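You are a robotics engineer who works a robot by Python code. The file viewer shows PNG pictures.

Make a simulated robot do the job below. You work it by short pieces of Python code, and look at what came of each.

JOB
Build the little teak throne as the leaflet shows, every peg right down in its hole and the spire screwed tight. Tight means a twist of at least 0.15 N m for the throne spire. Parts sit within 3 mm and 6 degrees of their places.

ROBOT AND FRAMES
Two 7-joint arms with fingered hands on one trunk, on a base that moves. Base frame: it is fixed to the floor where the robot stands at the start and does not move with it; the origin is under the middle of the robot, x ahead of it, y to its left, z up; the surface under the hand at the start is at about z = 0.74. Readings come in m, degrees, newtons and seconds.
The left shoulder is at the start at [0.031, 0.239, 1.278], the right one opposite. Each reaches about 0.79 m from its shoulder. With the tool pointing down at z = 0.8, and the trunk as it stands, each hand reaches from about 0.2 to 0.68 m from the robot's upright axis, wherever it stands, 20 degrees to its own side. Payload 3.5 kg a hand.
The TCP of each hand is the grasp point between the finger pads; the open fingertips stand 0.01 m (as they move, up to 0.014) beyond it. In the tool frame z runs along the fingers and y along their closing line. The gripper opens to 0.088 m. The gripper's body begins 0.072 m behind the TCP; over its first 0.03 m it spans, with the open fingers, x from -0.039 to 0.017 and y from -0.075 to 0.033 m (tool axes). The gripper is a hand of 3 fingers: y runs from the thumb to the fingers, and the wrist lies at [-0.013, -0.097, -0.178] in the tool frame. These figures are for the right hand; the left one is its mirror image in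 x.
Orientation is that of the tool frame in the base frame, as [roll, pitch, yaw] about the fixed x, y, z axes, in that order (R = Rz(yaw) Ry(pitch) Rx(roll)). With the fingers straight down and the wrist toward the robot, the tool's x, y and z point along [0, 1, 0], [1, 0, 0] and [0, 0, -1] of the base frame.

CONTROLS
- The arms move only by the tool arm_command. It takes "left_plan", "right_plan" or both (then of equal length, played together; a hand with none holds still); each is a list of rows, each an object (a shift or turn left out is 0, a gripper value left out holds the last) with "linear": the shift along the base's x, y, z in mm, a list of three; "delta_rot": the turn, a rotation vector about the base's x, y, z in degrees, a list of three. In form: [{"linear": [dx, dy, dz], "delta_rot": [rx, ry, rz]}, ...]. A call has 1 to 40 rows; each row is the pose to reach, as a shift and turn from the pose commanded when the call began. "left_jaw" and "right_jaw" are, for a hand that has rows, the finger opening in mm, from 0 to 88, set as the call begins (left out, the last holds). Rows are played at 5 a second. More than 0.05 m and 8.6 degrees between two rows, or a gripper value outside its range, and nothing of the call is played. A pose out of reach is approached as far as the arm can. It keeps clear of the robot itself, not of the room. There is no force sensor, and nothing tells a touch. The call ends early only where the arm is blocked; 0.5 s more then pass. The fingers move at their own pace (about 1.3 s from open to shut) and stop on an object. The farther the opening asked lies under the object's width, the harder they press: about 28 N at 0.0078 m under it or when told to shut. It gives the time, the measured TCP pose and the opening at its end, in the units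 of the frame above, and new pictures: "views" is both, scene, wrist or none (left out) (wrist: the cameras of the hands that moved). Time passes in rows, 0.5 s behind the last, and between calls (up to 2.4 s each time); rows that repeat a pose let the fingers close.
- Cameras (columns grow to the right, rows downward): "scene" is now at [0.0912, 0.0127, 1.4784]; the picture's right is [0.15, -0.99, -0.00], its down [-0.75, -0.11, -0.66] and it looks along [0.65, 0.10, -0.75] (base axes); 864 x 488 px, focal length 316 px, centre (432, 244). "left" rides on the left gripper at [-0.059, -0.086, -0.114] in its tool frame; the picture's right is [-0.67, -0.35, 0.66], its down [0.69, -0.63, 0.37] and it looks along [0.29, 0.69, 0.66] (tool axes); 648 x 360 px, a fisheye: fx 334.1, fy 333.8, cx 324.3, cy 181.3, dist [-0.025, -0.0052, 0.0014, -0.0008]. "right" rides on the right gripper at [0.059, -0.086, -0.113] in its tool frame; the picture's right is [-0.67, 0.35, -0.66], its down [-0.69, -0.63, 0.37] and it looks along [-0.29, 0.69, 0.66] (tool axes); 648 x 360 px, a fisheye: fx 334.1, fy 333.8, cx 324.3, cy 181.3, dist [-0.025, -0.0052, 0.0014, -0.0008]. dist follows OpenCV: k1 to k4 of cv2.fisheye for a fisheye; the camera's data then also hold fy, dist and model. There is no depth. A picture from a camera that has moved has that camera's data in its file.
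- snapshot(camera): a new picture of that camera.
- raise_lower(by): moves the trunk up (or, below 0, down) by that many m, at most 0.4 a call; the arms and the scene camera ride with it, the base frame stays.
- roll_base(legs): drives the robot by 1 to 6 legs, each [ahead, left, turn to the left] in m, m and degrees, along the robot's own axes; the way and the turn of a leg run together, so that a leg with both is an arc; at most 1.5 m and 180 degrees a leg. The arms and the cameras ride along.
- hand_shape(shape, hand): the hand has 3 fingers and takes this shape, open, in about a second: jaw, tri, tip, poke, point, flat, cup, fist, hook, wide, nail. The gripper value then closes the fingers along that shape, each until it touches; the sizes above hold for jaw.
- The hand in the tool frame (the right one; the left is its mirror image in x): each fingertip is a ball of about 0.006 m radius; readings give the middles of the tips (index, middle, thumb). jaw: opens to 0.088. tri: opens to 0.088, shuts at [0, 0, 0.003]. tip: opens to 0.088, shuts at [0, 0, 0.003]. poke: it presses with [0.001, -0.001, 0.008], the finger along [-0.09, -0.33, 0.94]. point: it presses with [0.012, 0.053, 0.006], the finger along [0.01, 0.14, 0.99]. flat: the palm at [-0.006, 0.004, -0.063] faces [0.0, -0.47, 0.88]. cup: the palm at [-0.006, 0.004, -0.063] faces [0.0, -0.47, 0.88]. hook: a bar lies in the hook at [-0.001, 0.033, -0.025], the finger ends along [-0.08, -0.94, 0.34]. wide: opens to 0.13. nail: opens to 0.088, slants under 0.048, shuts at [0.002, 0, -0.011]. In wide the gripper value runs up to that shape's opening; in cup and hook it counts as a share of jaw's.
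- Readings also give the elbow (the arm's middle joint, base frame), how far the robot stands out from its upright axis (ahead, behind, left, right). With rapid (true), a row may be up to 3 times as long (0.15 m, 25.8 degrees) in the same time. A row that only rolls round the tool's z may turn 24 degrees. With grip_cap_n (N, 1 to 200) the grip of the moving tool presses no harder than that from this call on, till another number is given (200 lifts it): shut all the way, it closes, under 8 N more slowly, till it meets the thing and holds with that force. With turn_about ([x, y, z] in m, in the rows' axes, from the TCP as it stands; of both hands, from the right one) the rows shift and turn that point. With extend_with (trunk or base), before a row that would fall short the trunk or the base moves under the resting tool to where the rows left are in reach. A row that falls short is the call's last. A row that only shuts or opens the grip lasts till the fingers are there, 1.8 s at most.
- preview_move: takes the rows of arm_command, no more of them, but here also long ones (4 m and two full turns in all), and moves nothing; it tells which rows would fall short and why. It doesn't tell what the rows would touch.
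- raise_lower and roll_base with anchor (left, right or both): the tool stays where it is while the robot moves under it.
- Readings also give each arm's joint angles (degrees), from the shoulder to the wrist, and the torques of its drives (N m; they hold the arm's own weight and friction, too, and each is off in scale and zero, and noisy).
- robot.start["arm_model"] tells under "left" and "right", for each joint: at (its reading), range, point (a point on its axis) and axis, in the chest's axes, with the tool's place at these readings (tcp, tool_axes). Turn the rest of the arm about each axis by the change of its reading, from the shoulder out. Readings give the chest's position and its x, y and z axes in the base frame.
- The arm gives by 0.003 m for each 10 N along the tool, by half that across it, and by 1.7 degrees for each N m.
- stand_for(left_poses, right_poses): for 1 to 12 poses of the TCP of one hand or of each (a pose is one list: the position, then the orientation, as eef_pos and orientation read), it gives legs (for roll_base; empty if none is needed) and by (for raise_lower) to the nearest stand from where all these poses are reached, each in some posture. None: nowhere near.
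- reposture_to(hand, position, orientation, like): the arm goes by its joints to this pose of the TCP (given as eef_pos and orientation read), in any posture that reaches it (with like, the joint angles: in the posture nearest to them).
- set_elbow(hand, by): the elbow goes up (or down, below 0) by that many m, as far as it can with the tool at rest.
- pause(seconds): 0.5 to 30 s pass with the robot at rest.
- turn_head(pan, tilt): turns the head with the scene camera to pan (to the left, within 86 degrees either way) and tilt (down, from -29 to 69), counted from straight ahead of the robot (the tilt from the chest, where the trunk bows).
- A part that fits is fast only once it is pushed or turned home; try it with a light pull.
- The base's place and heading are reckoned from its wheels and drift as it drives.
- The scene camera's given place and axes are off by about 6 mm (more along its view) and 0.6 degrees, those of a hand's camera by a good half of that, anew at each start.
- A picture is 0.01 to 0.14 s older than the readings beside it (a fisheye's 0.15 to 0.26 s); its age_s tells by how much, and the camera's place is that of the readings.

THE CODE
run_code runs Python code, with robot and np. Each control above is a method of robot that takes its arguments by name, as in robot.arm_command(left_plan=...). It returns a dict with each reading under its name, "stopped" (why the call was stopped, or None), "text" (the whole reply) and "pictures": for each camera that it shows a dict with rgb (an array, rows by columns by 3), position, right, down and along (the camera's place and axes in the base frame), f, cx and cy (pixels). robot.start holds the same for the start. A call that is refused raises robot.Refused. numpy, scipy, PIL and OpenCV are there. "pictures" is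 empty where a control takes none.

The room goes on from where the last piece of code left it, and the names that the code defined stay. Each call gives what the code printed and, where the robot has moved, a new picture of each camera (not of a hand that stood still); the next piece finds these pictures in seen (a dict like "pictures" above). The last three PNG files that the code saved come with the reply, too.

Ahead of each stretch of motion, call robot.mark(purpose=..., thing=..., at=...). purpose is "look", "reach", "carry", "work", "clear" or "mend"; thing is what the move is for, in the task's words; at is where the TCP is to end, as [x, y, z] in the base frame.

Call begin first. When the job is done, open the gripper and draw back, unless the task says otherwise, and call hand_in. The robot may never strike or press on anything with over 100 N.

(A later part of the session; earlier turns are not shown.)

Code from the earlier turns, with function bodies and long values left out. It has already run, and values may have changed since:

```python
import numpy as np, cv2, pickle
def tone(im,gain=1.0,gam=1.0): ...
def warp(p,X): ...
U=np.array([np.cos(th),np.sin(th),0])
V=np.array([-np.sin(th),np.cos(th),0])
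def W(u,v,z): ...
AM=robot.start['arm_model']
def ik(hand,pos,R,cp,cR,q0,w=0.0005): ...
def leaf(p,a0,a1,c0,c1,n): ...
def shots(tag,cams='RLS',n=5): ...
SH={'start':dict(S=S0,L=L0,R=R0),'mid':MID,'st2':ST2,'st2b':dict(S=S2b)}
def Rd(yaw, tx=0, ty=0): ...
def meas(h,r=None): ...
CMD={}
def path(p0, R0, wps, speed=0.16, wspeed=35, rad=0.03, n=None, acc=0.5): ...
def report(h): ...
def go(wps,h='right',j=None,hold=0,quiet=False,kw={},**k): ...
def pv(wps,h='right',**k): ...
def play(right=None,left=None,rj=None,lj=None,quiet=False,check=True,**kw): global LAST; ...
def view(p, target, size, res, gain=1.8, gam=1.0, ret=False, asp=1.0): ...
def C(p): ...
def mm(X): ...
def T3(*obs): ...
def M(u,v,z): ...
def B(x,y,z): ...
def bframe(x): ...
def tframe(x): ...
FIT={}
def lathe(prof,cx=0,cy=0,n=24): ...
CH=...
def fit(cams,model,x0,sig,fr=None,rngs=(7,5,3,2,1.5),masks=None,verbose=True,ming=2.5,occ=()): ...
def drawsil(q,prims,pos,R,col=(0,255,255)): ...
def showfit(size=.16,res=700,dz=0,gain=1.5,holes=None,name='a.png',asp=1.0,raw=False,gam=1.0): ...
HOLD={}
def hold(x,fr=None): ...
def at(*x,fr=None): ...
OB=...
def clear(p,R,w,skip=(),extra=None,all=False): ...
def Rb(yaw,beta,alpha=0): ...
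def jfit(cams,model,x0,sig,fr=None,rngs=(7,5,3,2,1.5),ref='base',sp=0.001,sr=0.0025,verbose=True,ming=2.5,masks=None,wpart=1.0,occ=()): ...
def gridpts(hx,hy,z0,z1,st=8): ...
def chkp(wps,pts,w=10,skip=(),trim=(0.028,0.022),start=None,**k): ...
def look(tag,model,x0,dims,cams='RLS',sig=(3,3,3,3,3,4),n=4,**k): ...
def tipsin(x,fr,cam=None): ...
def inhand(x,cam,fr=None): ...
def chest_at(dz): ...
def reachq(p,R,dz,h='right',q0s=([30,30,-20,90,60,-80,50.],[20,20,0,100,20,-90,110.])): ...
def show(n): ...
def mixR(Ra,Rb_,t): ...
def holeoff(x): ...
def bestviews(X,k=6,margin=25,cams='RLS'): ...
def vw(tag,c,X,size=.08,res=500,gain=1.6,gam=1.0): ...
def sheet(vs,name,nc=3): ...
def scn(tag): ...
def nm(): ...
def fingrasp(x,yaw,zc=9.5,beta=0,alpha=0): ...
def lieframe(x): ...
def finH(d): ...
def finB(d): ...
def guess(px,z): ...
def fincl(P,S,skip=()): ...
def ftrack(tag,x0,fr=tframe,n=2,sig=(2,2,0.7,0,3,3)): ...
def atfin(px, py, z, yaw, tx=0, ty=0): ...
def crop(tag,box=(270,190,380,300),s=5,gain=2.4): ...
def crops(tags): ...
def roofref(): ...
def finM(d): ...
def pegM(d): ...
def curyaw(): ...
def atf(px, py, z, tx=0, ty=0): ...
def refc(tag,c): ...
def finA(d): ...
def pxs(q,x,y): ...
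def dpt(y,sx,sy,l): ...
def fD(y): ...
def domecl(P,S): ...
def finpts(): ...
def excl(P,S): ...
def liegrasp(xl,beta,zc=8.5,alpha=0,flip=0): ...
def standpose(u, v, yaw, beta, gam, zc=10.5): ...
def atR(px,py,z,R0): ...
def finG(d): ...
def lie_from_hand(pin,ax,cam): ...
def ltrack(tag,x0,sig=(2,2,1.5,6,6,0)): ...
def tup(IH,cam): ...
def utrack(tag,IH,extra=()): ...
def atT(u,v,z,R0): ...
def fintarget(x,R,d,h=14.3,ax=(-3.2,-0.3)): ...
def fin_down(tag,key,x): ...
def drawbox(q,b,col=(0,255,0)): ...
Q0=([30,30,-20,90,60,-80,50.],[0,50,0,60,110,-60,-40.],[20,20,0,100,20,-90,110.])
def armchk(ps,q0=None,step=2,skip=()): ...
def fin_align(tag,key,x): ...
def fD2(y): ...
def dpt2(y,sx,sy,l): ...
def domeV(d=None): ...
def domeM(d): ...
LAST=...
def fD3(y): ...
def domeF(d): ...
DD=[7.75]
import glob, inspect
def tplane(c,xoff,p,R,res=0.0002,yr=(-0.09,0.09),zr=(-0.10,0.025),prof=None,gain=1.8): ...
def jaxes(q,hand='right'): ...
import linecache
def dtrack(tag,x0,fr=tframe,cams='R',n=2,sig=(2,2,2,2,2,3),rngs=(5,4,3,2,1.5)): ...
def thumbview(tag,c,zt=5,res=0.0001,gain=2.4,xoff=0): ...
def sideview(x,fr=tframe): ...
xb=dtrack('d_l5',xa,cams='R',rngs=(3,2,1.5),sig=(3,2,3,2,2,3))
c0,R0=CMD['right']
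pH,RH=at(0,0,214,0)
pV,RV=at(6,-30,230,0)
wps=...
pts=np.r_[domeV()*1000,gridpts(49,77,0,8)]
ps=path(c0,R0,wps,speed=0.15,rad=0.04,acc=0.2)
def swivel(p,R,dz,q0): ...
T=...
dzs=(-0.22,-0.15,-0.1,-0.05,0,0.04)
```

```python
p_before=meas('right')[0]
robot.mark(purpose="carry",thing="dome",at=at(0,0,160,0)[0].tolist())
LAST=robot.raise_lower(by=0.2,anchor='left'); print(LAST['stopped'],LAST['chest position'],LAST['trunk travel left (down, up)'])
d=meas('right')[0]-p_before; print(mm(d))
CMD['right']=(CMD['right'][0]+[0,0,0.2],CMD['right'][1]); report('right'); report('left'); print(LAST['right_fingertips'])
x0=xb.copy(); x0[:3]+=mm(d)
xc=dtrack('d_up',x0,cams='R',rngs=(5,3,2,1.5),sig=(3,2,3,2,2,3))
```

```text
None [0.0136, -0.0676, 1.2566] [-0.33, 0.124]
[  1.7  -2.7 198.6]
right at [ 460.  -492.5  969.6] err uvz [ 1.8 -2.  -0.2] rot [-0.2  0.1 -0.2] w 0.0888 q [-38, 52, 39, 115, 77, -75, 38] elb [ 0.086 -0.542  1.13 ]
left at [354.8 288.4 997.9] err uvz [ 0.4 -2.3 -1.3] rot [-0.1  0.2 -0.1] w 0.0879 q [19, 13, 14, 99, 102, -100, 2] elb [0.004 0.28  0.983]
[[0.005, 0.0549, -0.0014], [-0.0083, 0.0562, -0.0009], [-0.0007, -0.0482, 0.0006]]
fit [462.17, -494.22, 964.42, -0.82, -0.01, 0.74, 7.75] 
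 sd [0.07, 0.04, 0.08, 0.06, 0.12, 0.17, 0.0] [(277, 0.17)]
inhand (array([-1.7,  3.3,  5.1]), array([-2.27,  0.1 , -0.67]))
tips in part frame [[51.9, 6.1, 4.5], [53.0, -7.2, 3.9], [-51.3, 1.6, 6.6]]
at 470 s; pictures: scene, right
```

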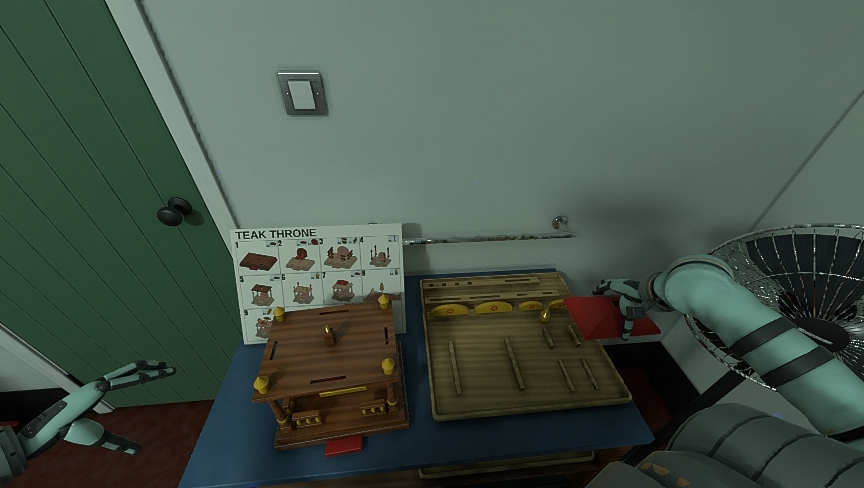

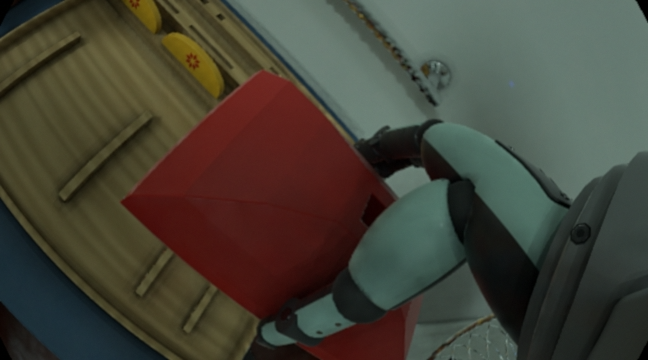

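```python
hold(xc,tframe)
c0,R0=CMD['right']; HOLD['p']=HOLD['p']+R0.T@M(-0.7,1.5,0.5); pH,RH=at(0,0,215,0); pV,RV=at(4,-40,226,0)
wps=[(M(490,-400,995),mixR(R0,RH,.3)),(M(505,-220,1012),mixR(R0,RH,.7)),(pV,RH),(pH+[0,0,0.005],RH),(pH,RH)]
chkp(wps,pts,w=96,rad=0.04,trim=(0.02,0.0))
ps=path(c0,R0,wps,speed=0.16,rad=0.04,acc=0.15); armchk(ps)
ok=pv(wps,speed=0.16,rad=0.04,acc=0.15)
print(OB['post'],OB['stud'])
```

```text
part in tool [-3.6  4.3  5.2] [-2.  -0.  -0.4]
hand (np.float64(24.5), 'finBR', array([ 488.7,  -52.2, 1010.2])) part (np.float64(4.4), 'stud', array([475.3,  64.7, 998.4]))
arm (100, 'finFR', [475.3, 64.7, 998.4]) end q [48, 22, -42, 104, 69, -141, 129] elbow [ 368.3 -219.5 1076.5] wrist [ 385.1   48.3 1179.4]
24 every row is in reach
([np.float64(478.7), np.float64(62.7), 956.2], [7.5, 7.5, 18.0], np.float64(2.750040680256625)) ([np.float64(478.7), np.float64(62.7), 981.7], [4, 4, 7.5], np.float64(2.750040680256625))
at 470 s; pictures: scene
```

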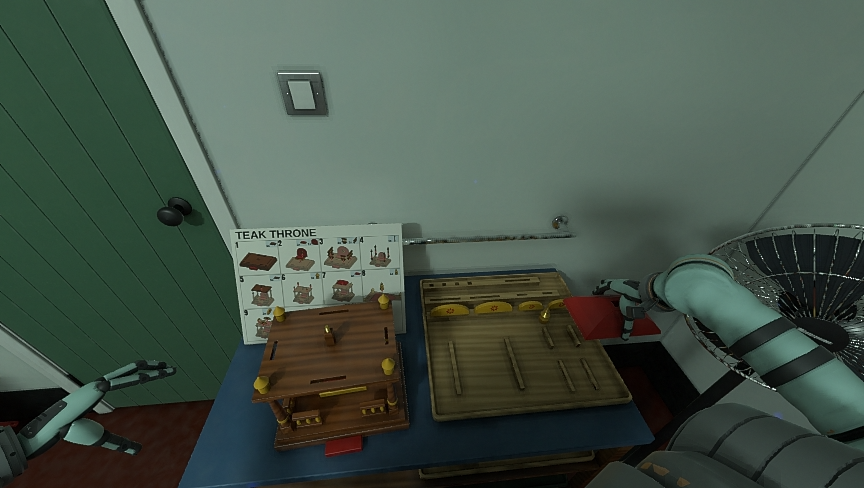

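```python
go(wps,speed=0.16,rad=0.04,acc=0.15); print(LAST['right_fingertips'])
o=shots('d_h','RLS',3); cs=[C(o[c]) for c in 'RLS']
x=fit([cs[0]],domeM,[0,0,215,0,0,0,7.75],[3,3,3,2,2,2,0],rngs=(7,5,3,2,1.5)); print(inhand(x,cs[0])); tipsin(x,bframe,cs[0])
xh=jfit(cs,domeM,x,[3,3,3,2,2,2,0],sp=0.0015,sr=0.003)
showfit(.3,640,0,name=nm(),gain=1.8)
```

```text
right at [476.2  64.6 998. ] err uvz [ 0.9 -0.1 -0.4] rot [-0.4  0.2  0.1] w 0.0883 q [53, 26, -48, 105, 75, -139, 134] elb [ 0.386 -0.227  1.101]
[[0.005, 0.0549, -0.0014], [-0.0083, 0.0562, -0.0009], [0.0011, -0.0482, 0.0011]]
fit [0.51, 1.09, 212.95, -0.8, 0.41, -0.01, 7.75] 
 sd [0.07, 0.03, 0.07, 0.06, 0.11, 0.17, 0.0] [(302, 0.16)]
(array([-0.6,  3.4,  5.8]), array([-2.41,  0.65,  0.29]))
tips in part frame [[51.7, 5.9, 5.0], [53.0, -7.4, 4.5], [-51.4, 1.5, 6.8]]
fit [1.84, 1.08, 213.38, -0.68, 0.89, 0.65, 7.75] 
 sd [0.14, 0.14, 0.17, 0.08, 0.1, 0.13, 0.0]
   right [ 1.7 -0.9  0.7  0.8 -5.1  1.4] (305, 0.15) [(46, 0.17), (326, 0.31)]
   left [-1.   1.9 -0.2 -1.2  0.5  0.1] (131, 0.28) [(140, 0.11), (861, 0.21)]
   scene [ 1.2 -1.6 -0.7 -1.3  0.4 -0.1] (62, 0.32) [(72, 0.14), (309, 0.25)]
at 475 s; pictures: scene, right, zz89.png
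```

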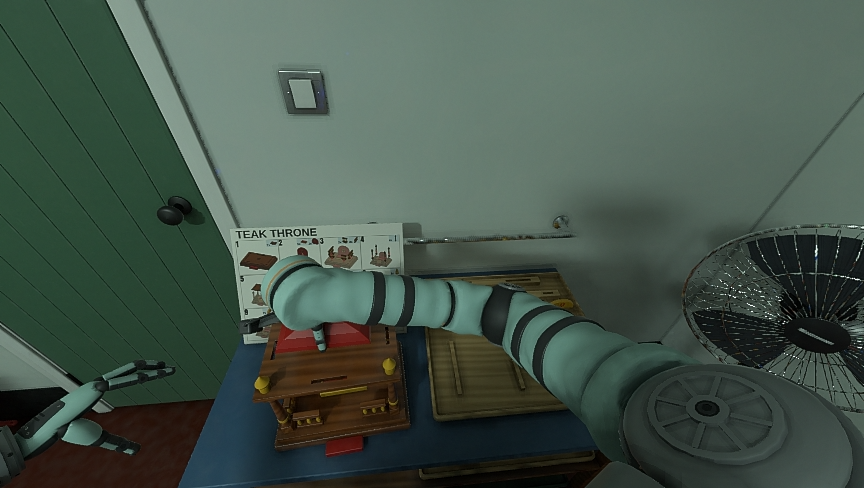

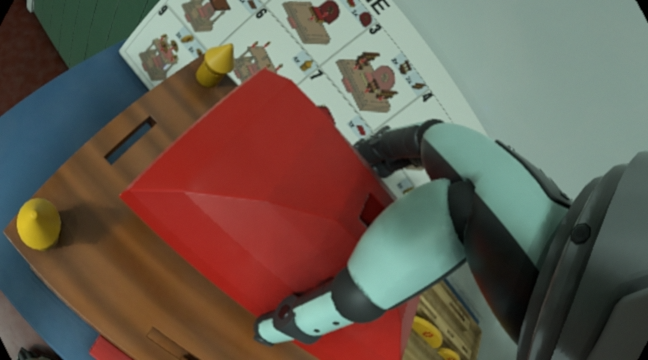

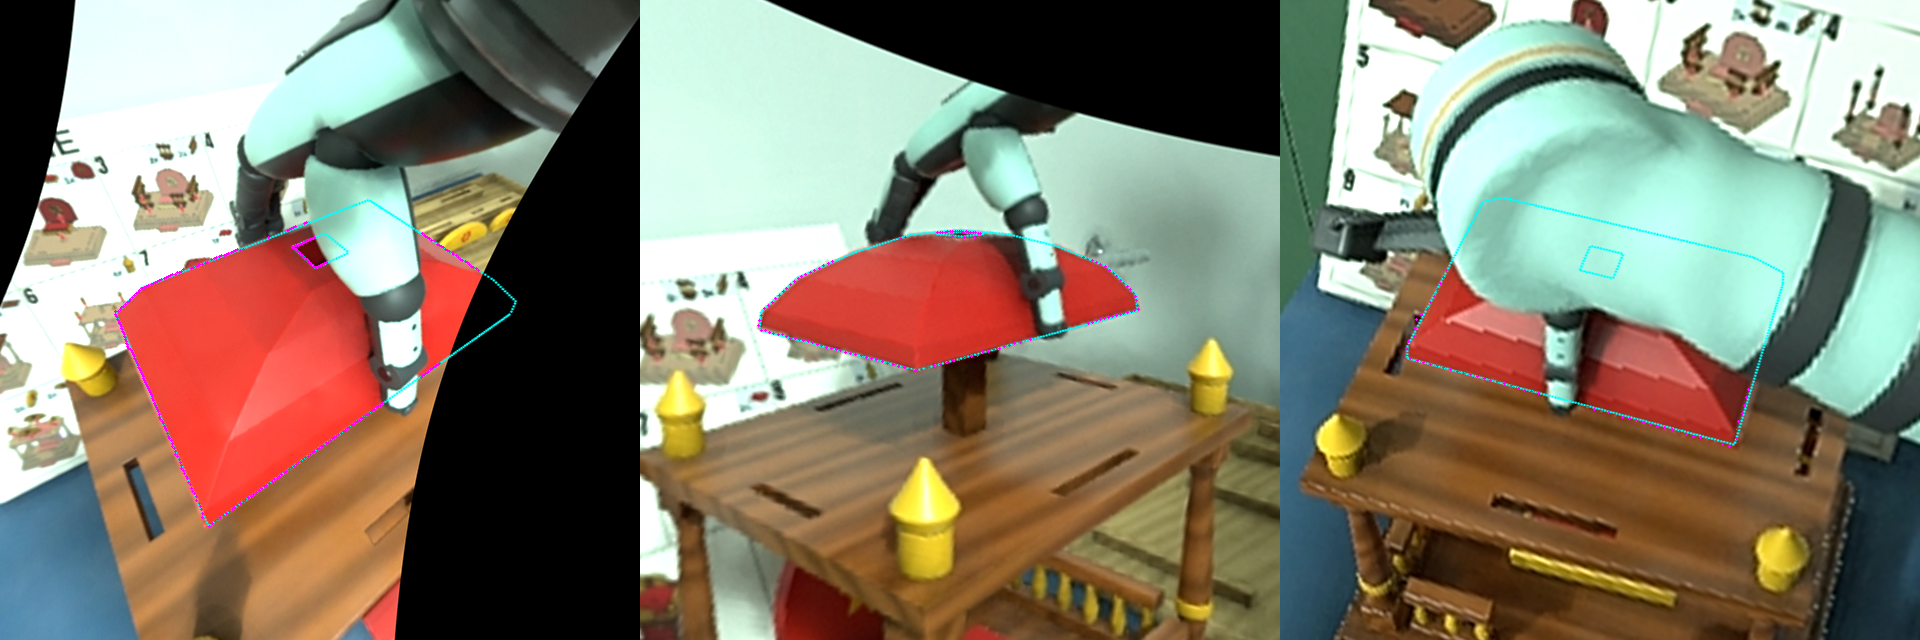

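```python
hold(xh); p1,R1=at(0,0,206,0); p2,R2=at(0,0,198,0)
go([(p1,R1),(p2,R2)],n=4,rad=0.002); print(LAST['right_fingertips'],LAST['right_joint torques'])
xh2=look('d_h2',domeM,[0,0,198,0,0,0],DD,sig=(2,2,2,2,2,2),n=3,rngs=(5,3,2,1.5)); tipsin(xh2,bframe,FIT['cams'][0]); print(LAST['right_joint torques'])
```

```text
part in tool [-1.1  5.4  6.3] [-1.3  0.9  0.2]
right at [473.7  64.2 983.3] err uvz [0.3 0.6 0.3] rot [-0.1  0.4 -0.2] w 0.0883 q [51, 26, -50, 104, 71, -136, 132] elb [ 0.382 -0.231  1.096]
[[0.005, 0.0549, -0.0014], [-0.0083, 0.0562, -0.0009], [0.0011, -0.0482, 0.0011]] [12.17, 1.92, 5.1, 2.93, -0.49, -0.1, 0.12]
fit [-0.46, 0.02, 197.32, 0.05, 0.78, 0.02, 7.75] 
 sd [0.12, 0.12, 0.17, 0.08, 0.1, 0.13, 0.0]
   right [ 1.1 -0.8  2.1  1.1 -4.7  0.8] (295, 0.16) [(51, 0.09), (340, 0.24)]
   left [-0.9  1.5 -0.4 -1.5  0.5  0.3] (133, 0.22) [(139, 0.11), (786, 0.22)]
   scene [ 0.8 -0.2 -0.5 -0.1  0.7  0.3] (58, 0.13) [(72, 0.18), (304, 0.25)]
tips in part frame [[51.8, 6.0, 6.0], [53.1, -7.3, 5.8], [-51.4, 1.9, 6.7]]
[12.9, 2.1, 5.48, 3.2, -0.45, -0.18, 0.16]
at 477 s; pictures: scene, right
```

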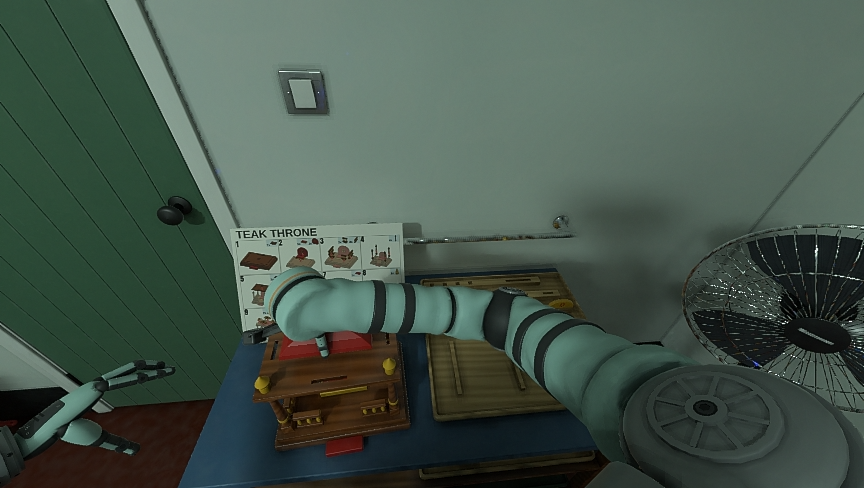

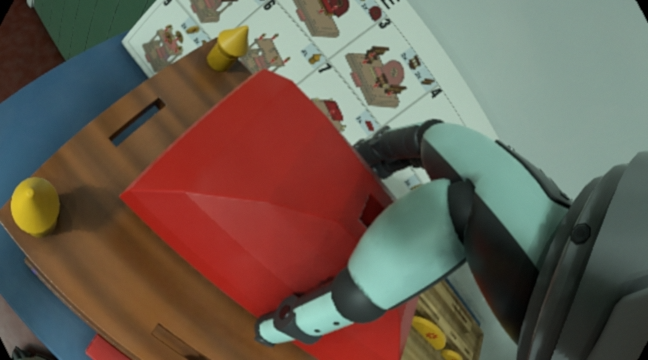

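```python
hold(xh2); p1,R1=at(0,0,196.3,0,0.1,0); p2,R2=at(0,0,190,0,0.1,0)
t0=np.array(LAST['right_joint torques'])
play(right=[(p1,R1)]+path(p1,R1,[(p2,R2)],n=4))
print(np.array(LAST['right_joint torques'])-t0)
o=shots('d_i','RL',2); xi=jfit([C(o[c]) for c in 'RL'],domeM,[0,0,191,0,0,0,7.75],[2,2,3,2,2,2,0],sp=0.0015,sr=0.003,rngs=(6,4,3,2,1.5)); tipsin(xi,bframe,FIT['cams'][0])
if xi[2]<192.5:
    hold(xi); p3,R3=at(xi[0]*0.5,xi[1]*0.5,160.0,0,0,0)
    go([(p3,R3)],speed=0.035,acc=0.1); print(np.array(LAST['right_joint torques'])-t0)
    xs=look('d_s2',domeM,[0,0,160,0,0,0],DD,sig=(2,2,3,2,2,2),n=3,rngs=(5,3,2,1.5)); tipsin(xs,bframe,FIT['cams'][0])
showfit(.3,640,0,name=nm(),gain=1.8)
```

```text
part in tool [-1.  5.  7.] [-1.3  1.7  0.2]
right at [474.6  65.1 977.3] err uvz [0.8 1.4 1.7] rot [-0.4 -0.1 -0.2] w 0.0881 q [51, 26, -50, 103, 70, -136, 132] elb [ 0.382 -0.228  1.092]
[-0.53 -0.07 -0.02  0.07 -0.07 -0.02 -0.07]
fit [-0.13, -0.2, 191.64, 0.69, -0.48, -0.15, 7.75] 
 sd [0.13, 0.11, 0.17, 0.08, 0.11, 0.13, 0.0]
   right [ 1.5  0.5 -0.1  2.3 -2.8  0. ] (295, 0.17) [(51, 0.08), (339, 0.24)]
   left [-0.8  2.2 -0.4 -0.3  0.5 -0. ] (134, 0.27) [(139, 0.11), (758, 0.24)]
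tips in part frame [[51.8, 6.0, 6.3], [52.9, -7.3, 6.0], [-51.6, 1.2, 6.9]]
part in tool [-1.3  4.8  5.3] [-1.5  1.1 -0.5]
right at [475.1  63.4 947.3] err uvz [ 1.2 -0.4  3.3] rot [-0.3 -0.1  0. ] w 0.0882 q [49, 26, -53, 101, 63, -128, 129] elb [ 0.377 -0.234  1.08 ]
[-2.31  0.34 -1.29 -1.01  0.46  0.34 -0.1 ]
fit [-0.48, 0.42, 159.79, -0.29, 0.14, 0.07, 7.75] 
 sd [0.11, 0.08, 0.1, 0.08, 0.1, 0.15, 0.0]
   right [-0.7  0.9  1.4  2.8 -1.5  1.4] (295, 0.26) [(55, 0.29), (523, 0.28)]
   left [-0.1  2.  -0.9  0.4 -0.1  0.5] (117, 0.23) [(130, 0.12), (744, 0.25)]
   scene [-0.   0.9 -0.4  1.   0.4 -0.3] (53, 0.17) [(73, 0.13), (266, 0.29)]
tips in part frame [[51.8, 5.5, 6.9], [53.1, -7.8, 6.7], [-51.2, 1.1, 6.4]]
at 480 s; pictures: scene, right, zz90.png
```

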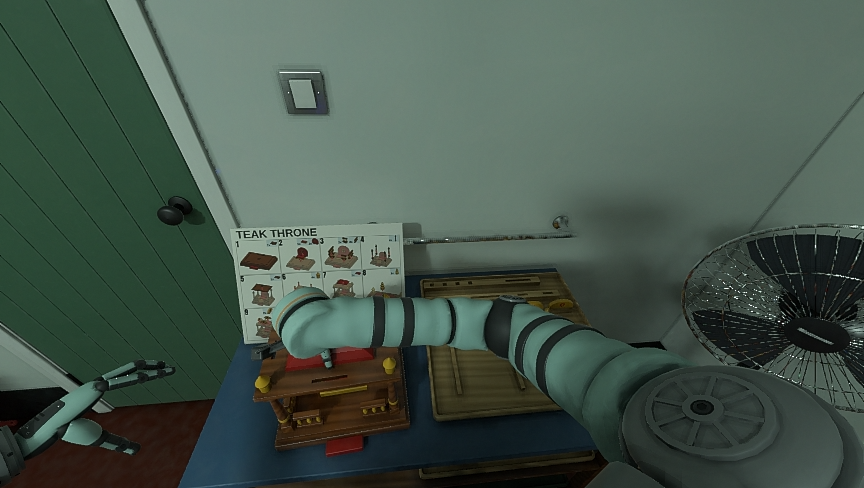

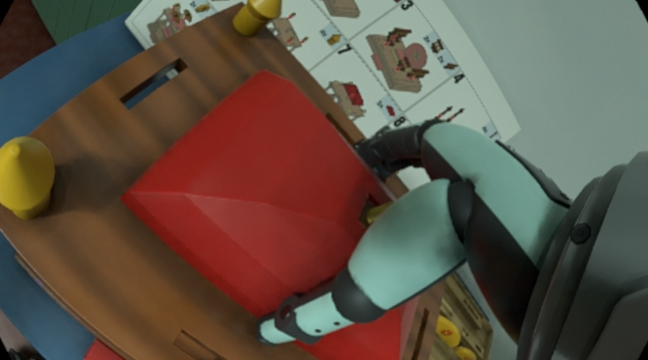

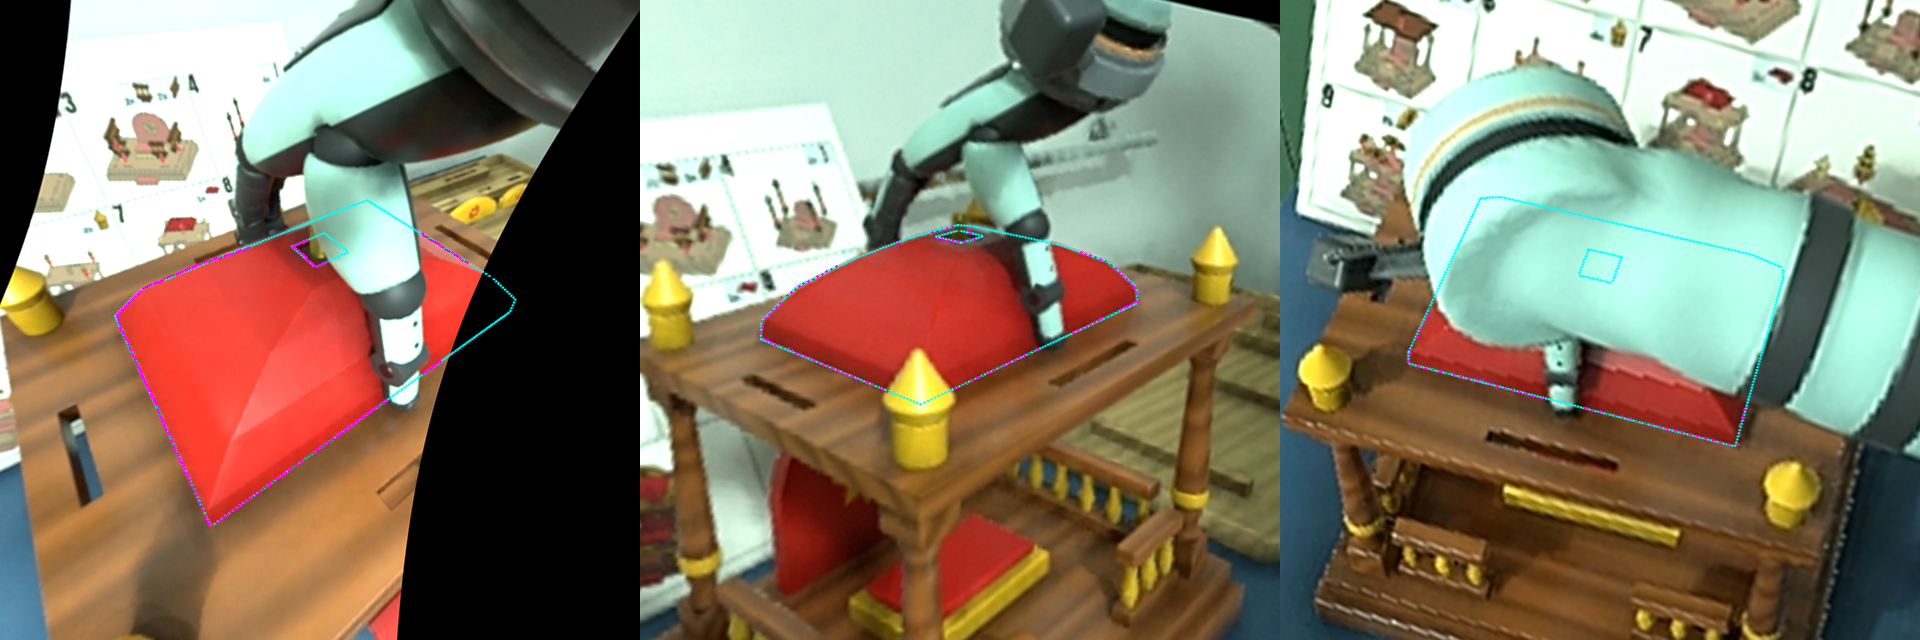

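```python
Xs=M(625,-473,775)
bv=bestviews(Xs,k=14); print(bv)
```

```text
[(173, 'sr2_pre', 'R', [102, 335]), (190, 'f3_pre', 'R', [366, 135]), (190, 'seat_pre', 'R', [331, 133]), (223, 'f3_u', 'R', [338, 177]), (240, 'f3_a', 'R', [328, 266]), (240, 'seat_up', 'R', [265, 176]), (264, 'w3', 'R', [277, 181]), (269, 'd_s', 'R', [370, 74]), (269, 'f1_g2', 'R', [613, 178]), (269, 'f1_g3', 'R', [615, 177]), (269, 'r_pre', 'R', [600, 202]), (271, 'd_g4', 'R', [396, 49]), (271, 'd_g5', 'R', [396, 51]), (276, 'd_l3', 'R', [384, 60])]
at 480 s; pictures: none, as the robot has not moved
```

```python
tags=['sr2_pre','f3_pre','seat_pre','f3_u','f3_a','seat_up','w3','d_s']
vs=[vw(t,'R',Xs,.075,480,gain=1.8) for t in tags]
for t,v in zip(tags,vs): print(t,mm(v['position']))
sheet(vs,nm(),4)
```

```text
sr2_pre [ 615.8 -458.7  947.3]
f3_pre [ 529.5 -603.8  874.1]
seat_pre [ 476.5 -433.4  887.4]
f3_u [ 511.1 -603.3  916.2]
f3_a [ 479.4 -552.9  948.8]
seat_up [ 475.4 -433.7  958.2]
w3 [ 458.7 -420.5  972.6]
d_s [ 386.7 -425.3  891. ]
at 480 s; pictures: zz91.png
```

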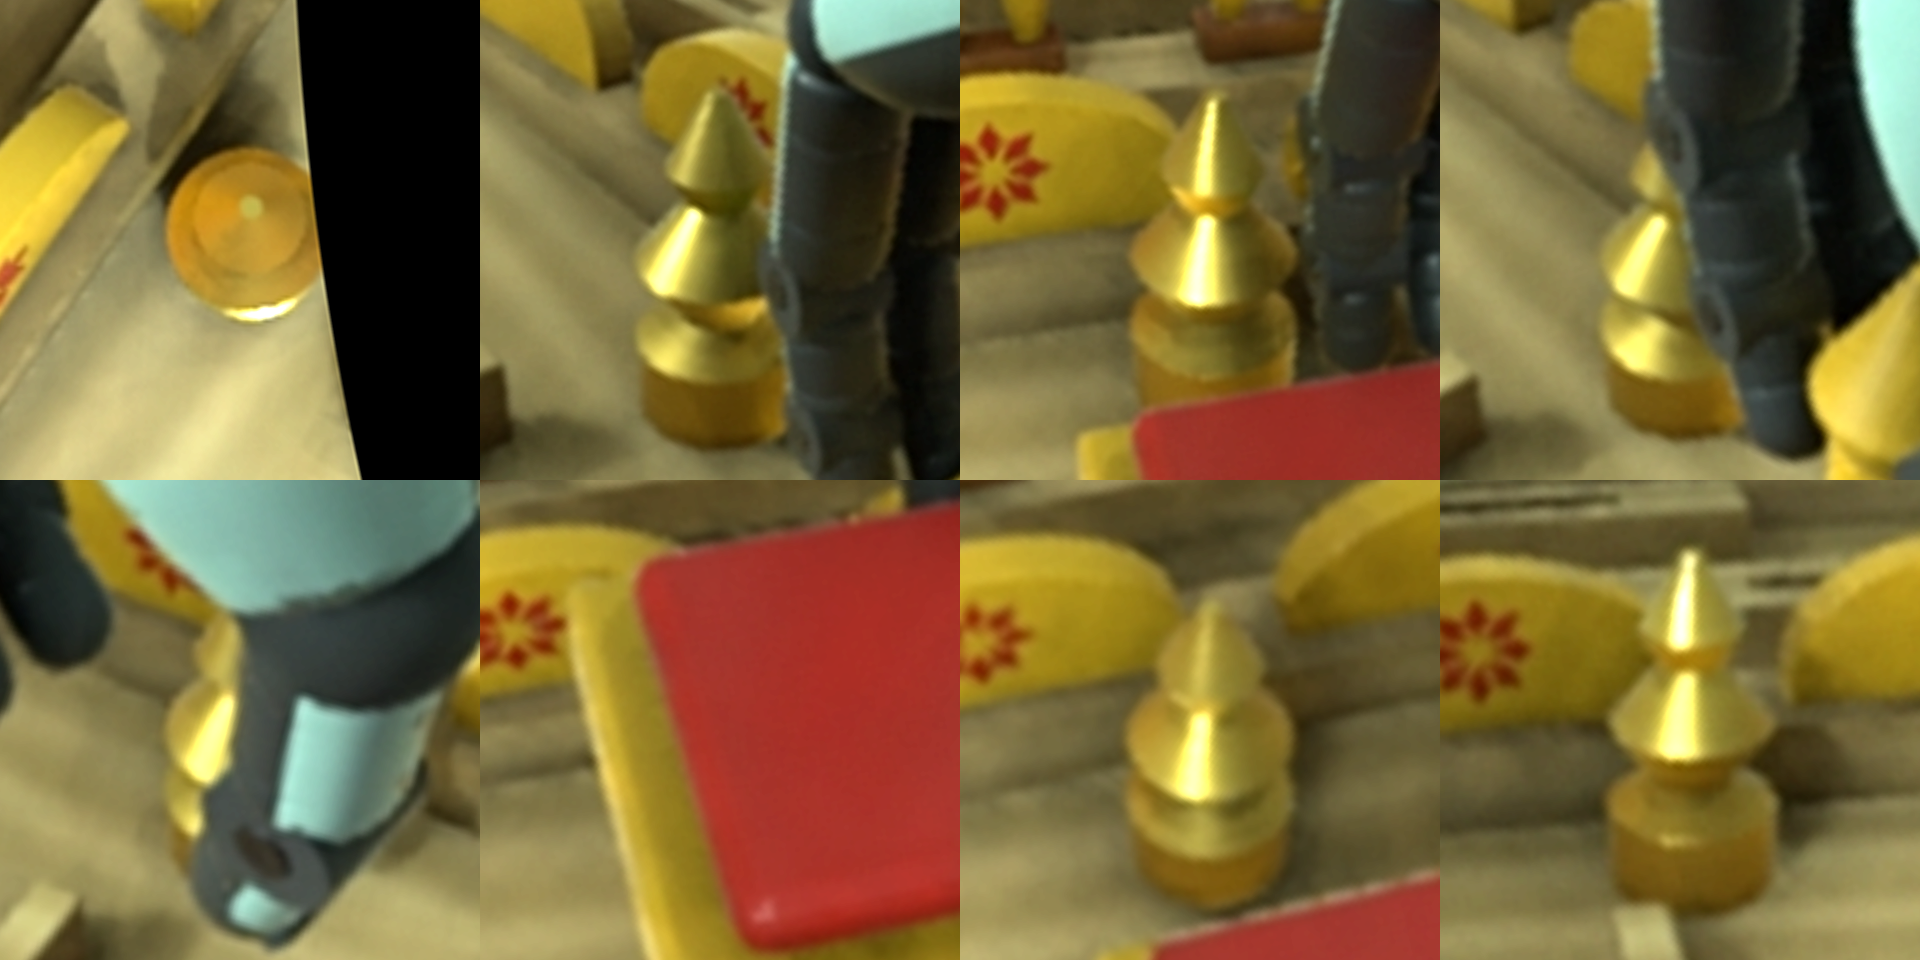

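```python
def spM(d,n=24):
    r0,z1,r2,z2,r3,z3,r4,z4,r5,z5,r6,z6=d[:12]
    return [(lathe([(r0,0),(r0,z1),(r2,z2)],n=n),'g'),(lathe([(r2,z2),(r3,z3),(r4,z4)],n=n),'g'),(lathe([(r4,z4),(r5,z5),(r6,z6)],n=n),'g')]
SD=np.array([13,12,7,17,12.7,27,4,38,7.7,42,1.5,57.])
print(CH)
vs=[]
for t in ['d_s','w3','seat_pre','f3_pre','d_g4','d_now']:
    c=C(SH[t]['R']); q=view(c,M(625,-473,775),.075,480,gain=1.8,ret=True); drawsil(q,spM(SD),*tframe([625,-473,746.5,0,0,0])); vs.append(q)
sheet(vs,nm(),3)
```

```text
{'y': array([-0.55,  1.  , -0.45]), 'r': array([ 1. , -1.5,  0. ]), 'k': array([-0.33, -0.33, -0.33]), 'w': array([0.33, 0.33, 0.33]), 't': array([ 1., -1.,  0.]), 'b': array([ 1.,  0., -1.]), 'g': array([ 0.6,  0.4, -1. ])}
at 480 s; pictures: zz92.png
```

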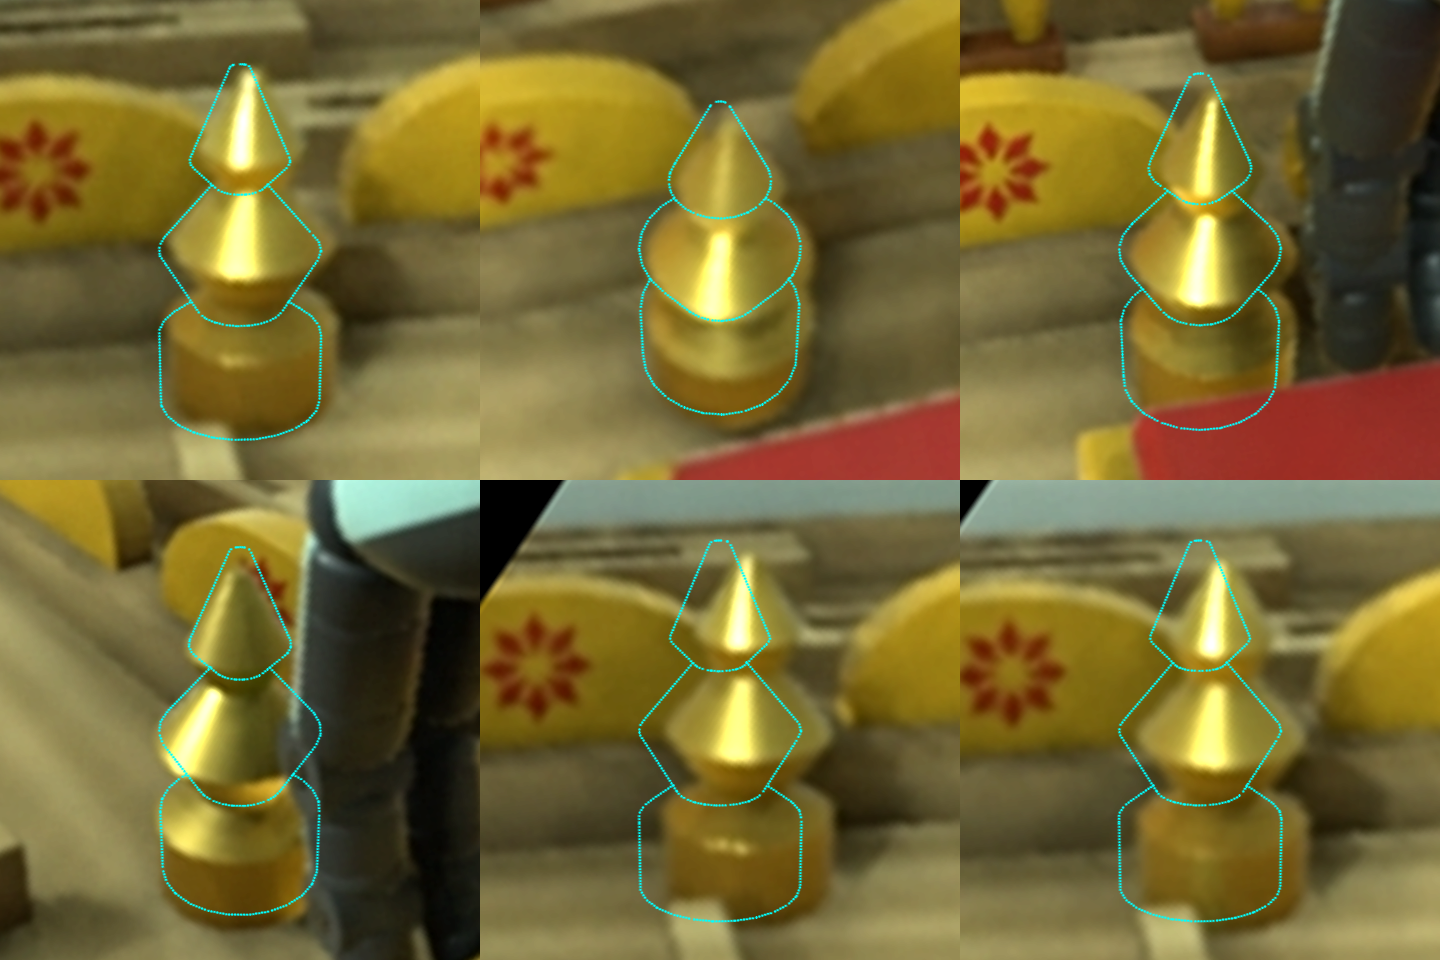

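```python
def spM(d,n=24,ch='a'):
    r0,z1,r2,z2,r3,z3,r4,z4,r5,z5,r6,z6=d[:12]
    return [(lathe([(r0,0),(r0,z1),(r2,z2)],n=n),'g'),(lathe([(r2,z2),(r3,z3),(r4,z4)],n=n),ch),(lathe([(r4,z4),(r5,z5),(r6,z6)],n=n),ch)]
SD=np.array([13.3,12.5,6,17.5,13,27.5,4.5,37.5,7.8,41.5,1.3,55.])
res={}
for t,(u0,v0) in {'d_s':(625,-475),'d_g4':(624,-477.5),'d_now':(624,-476),'w3':(623,-474),'f3_pre':(623,-474.5),'seat_pre':(624,-475)}.items():
    c=C(SH[t]['R']); x=fit([c],spM,np.r_[u0,v0,746.5,0,0,0,SD],[2,2,0.01,0,0,0]+[0]*12,fr=tframe,rngs=(3,2,1.5),verbose=False,ming=2)
    x=fit([c],spM,x,[2,2,0.01,0,0,0]+[0.8]*12,fr=tframe,rngs=(2,1.5,1.5),verbose=False,ming=2); res[t]=x; print(t,x.round(1).tolist())
SD=np.median([x[6:] for x in res.values()],0); print(SD.round(1))
vs=[];us=[]
for t,x in res.items():
    c=C(SH[t]['R']); q=view(c,M(x[0],x[1],775),.075,480,gain=1.8,ret=True); drawsil(q,spM(SD),*tframe(x)); vs.append(q)
    a=np.radians(np.arange(90,330,0.25)); z=np.arange(16,-3,-0.1)
    X=M(x[0],x[1],746.5)+(12.9*(np.cos(a)[None,:,None]*U+np.sin(a)[None,:,None]*V)+z[:,None,None]*np.array([0,0,1.]))/1000
    im=warp(c,X).astype(float); im=np.clip((im-20)*2.6,0,255).astype(np.uint8).copy()
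    for k in range(90,330,15): cv2.putText(im,str(k),(int((k-90)*4)-10,185),0,0.35,(0,255,255),1); cv2.line(im,(int((k-90)*4),165),(int((k-90)*4),173),(0,255,255),1)
    us.append(im)
sheet(vs,nm(),3); sheet(us,nm(),2)
```

```text
d_s [627.6, -475.5, 746.5, 0.0, 0.0, 0.0, 13.2, 12.6, 6.4, 16.8, 13.1, 27.1, 5.2, 37.5, 8.1, 42.2, 1.1, 54.8]
d_g4 [624.2, -477.5, 746.5, 0.0, 0.0, 0.0, 13.1, 12.4, 6.2, 17.0, 13.2, 27.0, 5.1, 37.2, 8.5, 42.4, 1.6, 54.7]
d_now [622.6, -476.1, 746.5, 0.0, 0.0, 0.0, 12.9, 12.3, 6.1, 16.7, 13.1, 26.9, 5.1, 36.7, 8.2, 41.7, 1.5, 54.9]
w3 [622.9, -474.0, 746.5, 0.0, 0.0, 0.0, 13.2, 12.8, 5.8, 17.7, 13.1, 27.0, 4.9, 37.1, 8.1, 42.2, 1.3, 55.0]
f3_pre [623.5, -475.2, 746.5, 0.0, 0.0, 0.0, 13.1, 12.9, 6.3, 17.3, 13.3, 27.4, 4.9, 37.4, 6.8, 41.8, 2.1, 54.9]
seat_pre [623.1, -474.8, 746.5, 0.0, 0.0, 0.0, 13.3, 13.2, 6.1, 17.2, 13.0, 27.2, 5.0, 37.2, 7.7, 41.8, 0.6, 54.4]
[13.1 12.7  6.2 17.1 13.1 27.   5.  37.2  8.1 42.   1.4 54.9]
at 480 s; pictures: zz93.png, zz94.png
```

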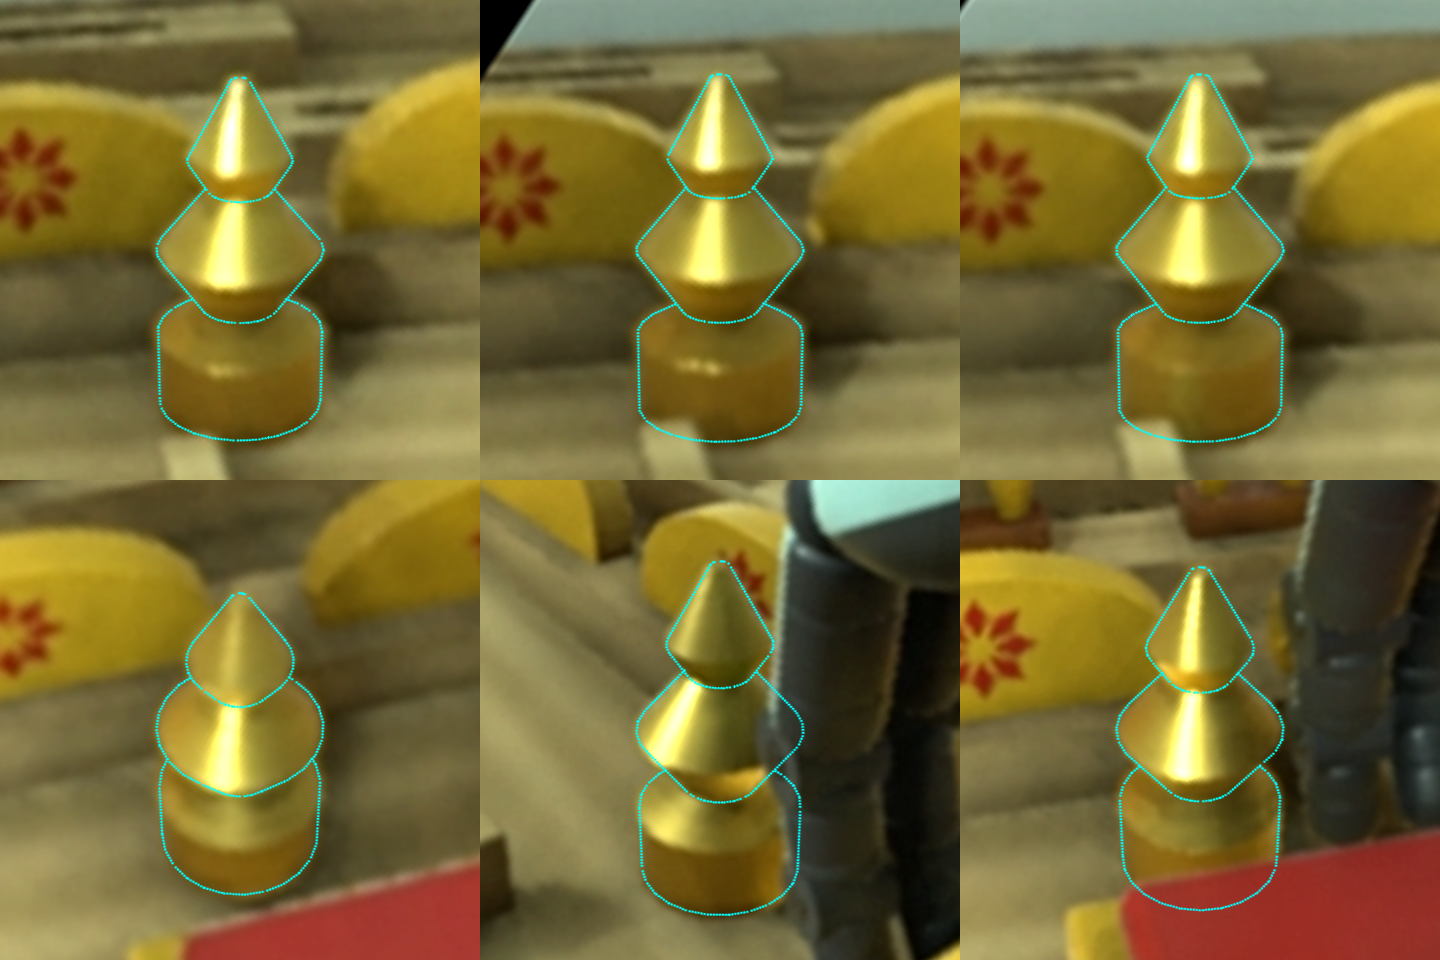

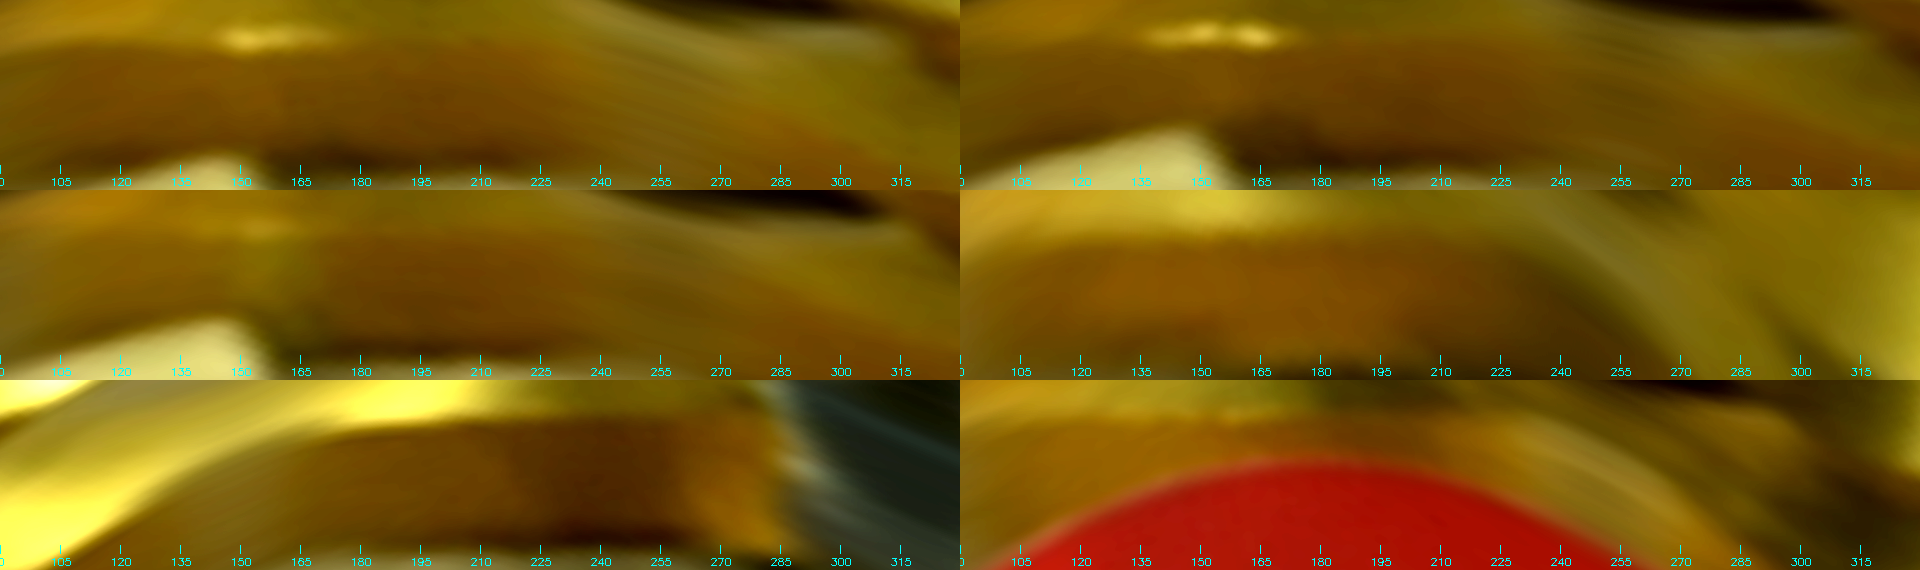

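```python
XS=np.r_[623.3,-475.0,746.5,0,0,0,SD]
print({k:OB[k] for k in('crest1','crest2','crest3','crest4','rack1','rack2','rack3','spire')})
def spgrasp(x,yaw,zc=7.0,beta=0,alpha=0,ax=(-2.0,0.5)):
    R=Rb(yaw,beta,alpha); return M(x[0],x[1],x[2]+zc)-R@np.array([ax[0],ax[1],2.8])/1000,R
for yaw in range(-105,106,15):
    p_,R_=spgrasp(XS,yaw); c=clear(p_,R_,38,skip=('spire','tray','table'))
    print(yaw,round(c[0],1),c[1],[reachq(p_,R_,dz,q0s=Q0) for dz in(-0.1,-0.06,-0.02)])
```

```text
{'crest1': ([662, -209, 781.0], [4, 55, 21.0], -1.35), 'crest2': ([659, -333, 781.0], [4, 55, 21.0], -1.35), 'crest3': ([656, -442, 777.5], [4, 36, 17.5], -1.35), 'crest4': ([654, -533, 777.5], [4, 36, 17.5], -1.35), 'rack1': ([658, -360, 754.0], [11, 211, 7.5], -1.35), 'rack2': ([714, -353.5, 754.25], [11.5, 203, 7.75], -1.35), 'rack3': ([773.5, -337, 754.0], [11.5, 180, 7.5], -1.35), 'spire': ([625, -473, 774.75], [11, 11, 28.25], -1.35)}
-105 4.4 rack1 [' 26', ' 27', 'x21']
-90 5.6 rack1 [' 41', ' 39', '  9']
-75 -2.0 rack1 [' 56', ' 54', ' 37']
-60 -9.0 crest4 [' 66', ' 61', ' 46']
-45 -10.3 rack1 [' 66', ' 65', ' 51']
-30 -10.5 rack1 [' 65', ' 66', ' 53']
-15 -10.5 rack1 [' 65', ' 65', ' 51']
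0 -10.5 rack1 [' 64', ' 60', ' 46']
15 -11.9 crest3 [' 65', ' 53', ' 36']
30 -10.5 rack1 [' 56', ' 43', 'x 0']
45 -12.1 crest3 [' 44', ' 23', 'x21']
60 -7.0 crest3 [' 24', 'x16', 'x41']
75 -0.6 rack1 ['x15', 'x36', 'x61']
90 7.1 rack1 ['x33', 'x54', 'x78']
105 8.1 rack1 ['x48', 'x69', 'x92']
at 480 s; pictures: none, as the robot has not moved
```

```python
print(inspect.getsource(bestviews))
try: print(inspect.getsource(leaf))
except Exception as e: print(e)
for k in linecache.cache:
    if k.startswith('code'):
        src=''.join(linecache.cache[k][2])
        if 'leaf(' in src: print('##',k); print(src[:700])
# locate steps 8 and 9 from the current pictures
cS=C(SH['d_up']['R']); 
print(T3.__doc__)
```

```text
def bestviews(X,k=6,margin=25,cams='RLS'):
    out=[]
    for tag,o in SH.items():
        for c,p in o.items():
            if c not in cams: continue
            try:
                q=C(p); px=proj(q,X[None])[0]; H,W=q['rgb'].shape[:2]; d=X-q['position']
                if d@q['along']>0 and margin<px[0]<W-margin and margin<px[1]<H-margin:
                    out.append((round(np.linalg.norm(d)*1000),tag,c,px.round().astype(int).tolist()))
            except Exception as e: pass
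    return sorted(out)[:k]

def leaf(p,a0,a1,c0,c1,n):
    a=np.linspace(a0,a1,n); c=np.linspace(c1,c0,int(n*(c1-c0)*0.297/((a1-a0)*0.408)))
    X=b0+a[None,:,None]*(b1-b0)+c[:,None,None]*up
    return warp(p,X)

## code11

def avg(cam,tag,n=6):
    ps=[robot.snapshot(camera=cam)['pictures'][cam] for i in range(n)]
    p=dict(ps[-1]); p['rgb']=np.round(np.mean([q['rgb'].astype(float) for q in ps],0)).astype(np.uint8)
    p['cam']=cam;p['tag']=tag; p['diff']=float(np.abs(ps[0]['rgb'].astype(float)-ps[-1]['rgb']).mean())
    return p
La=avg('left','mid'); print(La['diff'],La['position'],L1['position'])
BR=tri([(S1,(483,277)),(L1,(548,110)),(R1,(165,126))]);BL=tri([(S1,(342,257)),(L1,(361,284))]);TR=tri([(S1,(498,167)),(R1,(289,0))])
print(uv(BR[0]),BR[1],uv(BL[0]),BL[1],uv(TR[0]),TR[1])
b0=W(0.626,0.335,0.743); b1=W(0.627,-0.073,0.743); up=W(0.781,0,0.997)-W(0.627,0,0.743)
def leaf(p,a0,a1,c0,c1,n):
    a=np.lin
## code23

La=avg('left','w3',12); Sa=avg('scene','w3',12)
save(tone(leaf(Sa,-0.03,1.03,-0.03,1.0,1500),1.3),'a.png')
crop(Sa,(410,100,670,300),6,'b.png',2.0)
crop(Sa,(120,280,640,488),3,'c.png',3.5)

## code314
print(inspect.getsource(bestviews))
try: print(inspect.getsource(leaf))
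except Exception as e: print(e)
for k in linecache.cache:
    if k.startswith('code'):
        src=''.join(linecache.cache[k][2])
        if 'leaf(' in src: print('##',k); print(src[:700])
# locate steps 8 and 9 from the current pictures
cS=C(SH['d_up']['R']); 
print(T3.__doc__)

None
at 480 s; pictures: none, as the robot has not moved
```

```python
lb0=W(0.626,0.335,0.743); lb1=W(0.627,-0.073,0.743); lup=W(0.781,0,0.997)-W(0.627,0,0.743)
def leaf2(p,a0,a1,c0,c1,n):
    a=np.linspace(a0,a1,n); c=np.linspace(c1,c0,int(n*(c1-c0)*0.297/((a1-a0)*0.408)))
    return warp(p,lb0+a[None,:,None]*(lb1-lb0)+c[:,None,None]*lup)
ims=[]
for (a0,a1,c0,c1) in ((0.73,1.01,0.26,0.62),(-0.01,0.27,-0.02,0.34)):
    Xc=lb0+(a0+a1)/2*(lb1-lb0)+(c0+c1)/2*lup; bv=bestviews(Xc,k=8,margin=45); print(bv)
    ims+=[tone(leaf2(C(SH[t][c]),a0,a1,c0,c1,480),1.15) for _,t,c,_ in bv]
sheet(ims,nm(),4)
```

```text
[(250, 'back_i', 'R', [437, 94]), (252, 'back_i2', 'R', [435, 98]), (252, 'back_i3', 'R', [428, 97]), (252, 'back_i4', 'R', [435, 98]), (258, 'back_h', 'R', [440, 124]), (281, 'prof', 'R', [424, 96]), (282, 'p3_t', 'R', [599, 181]), (284, 'p3_t2', 'R', [595, 171])]
[(322, 'lr2_pre', 'L', [241, 238]), (322, 'p2_pre', 'L', [242, 237]), (322, 'p4_t2', 'L', [242, 238]), (323, 'back_h', 'L', [242, 237]), (323, 'back_i', 'L', [242, 237]), (323, 'back_i2', 'L', [242, 238]), (323, 'back_i3', 'L', [244, 236]), (323, 'back_i4', 'L', [243, 237])]
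at 480 s; pictures: zz95.png
```

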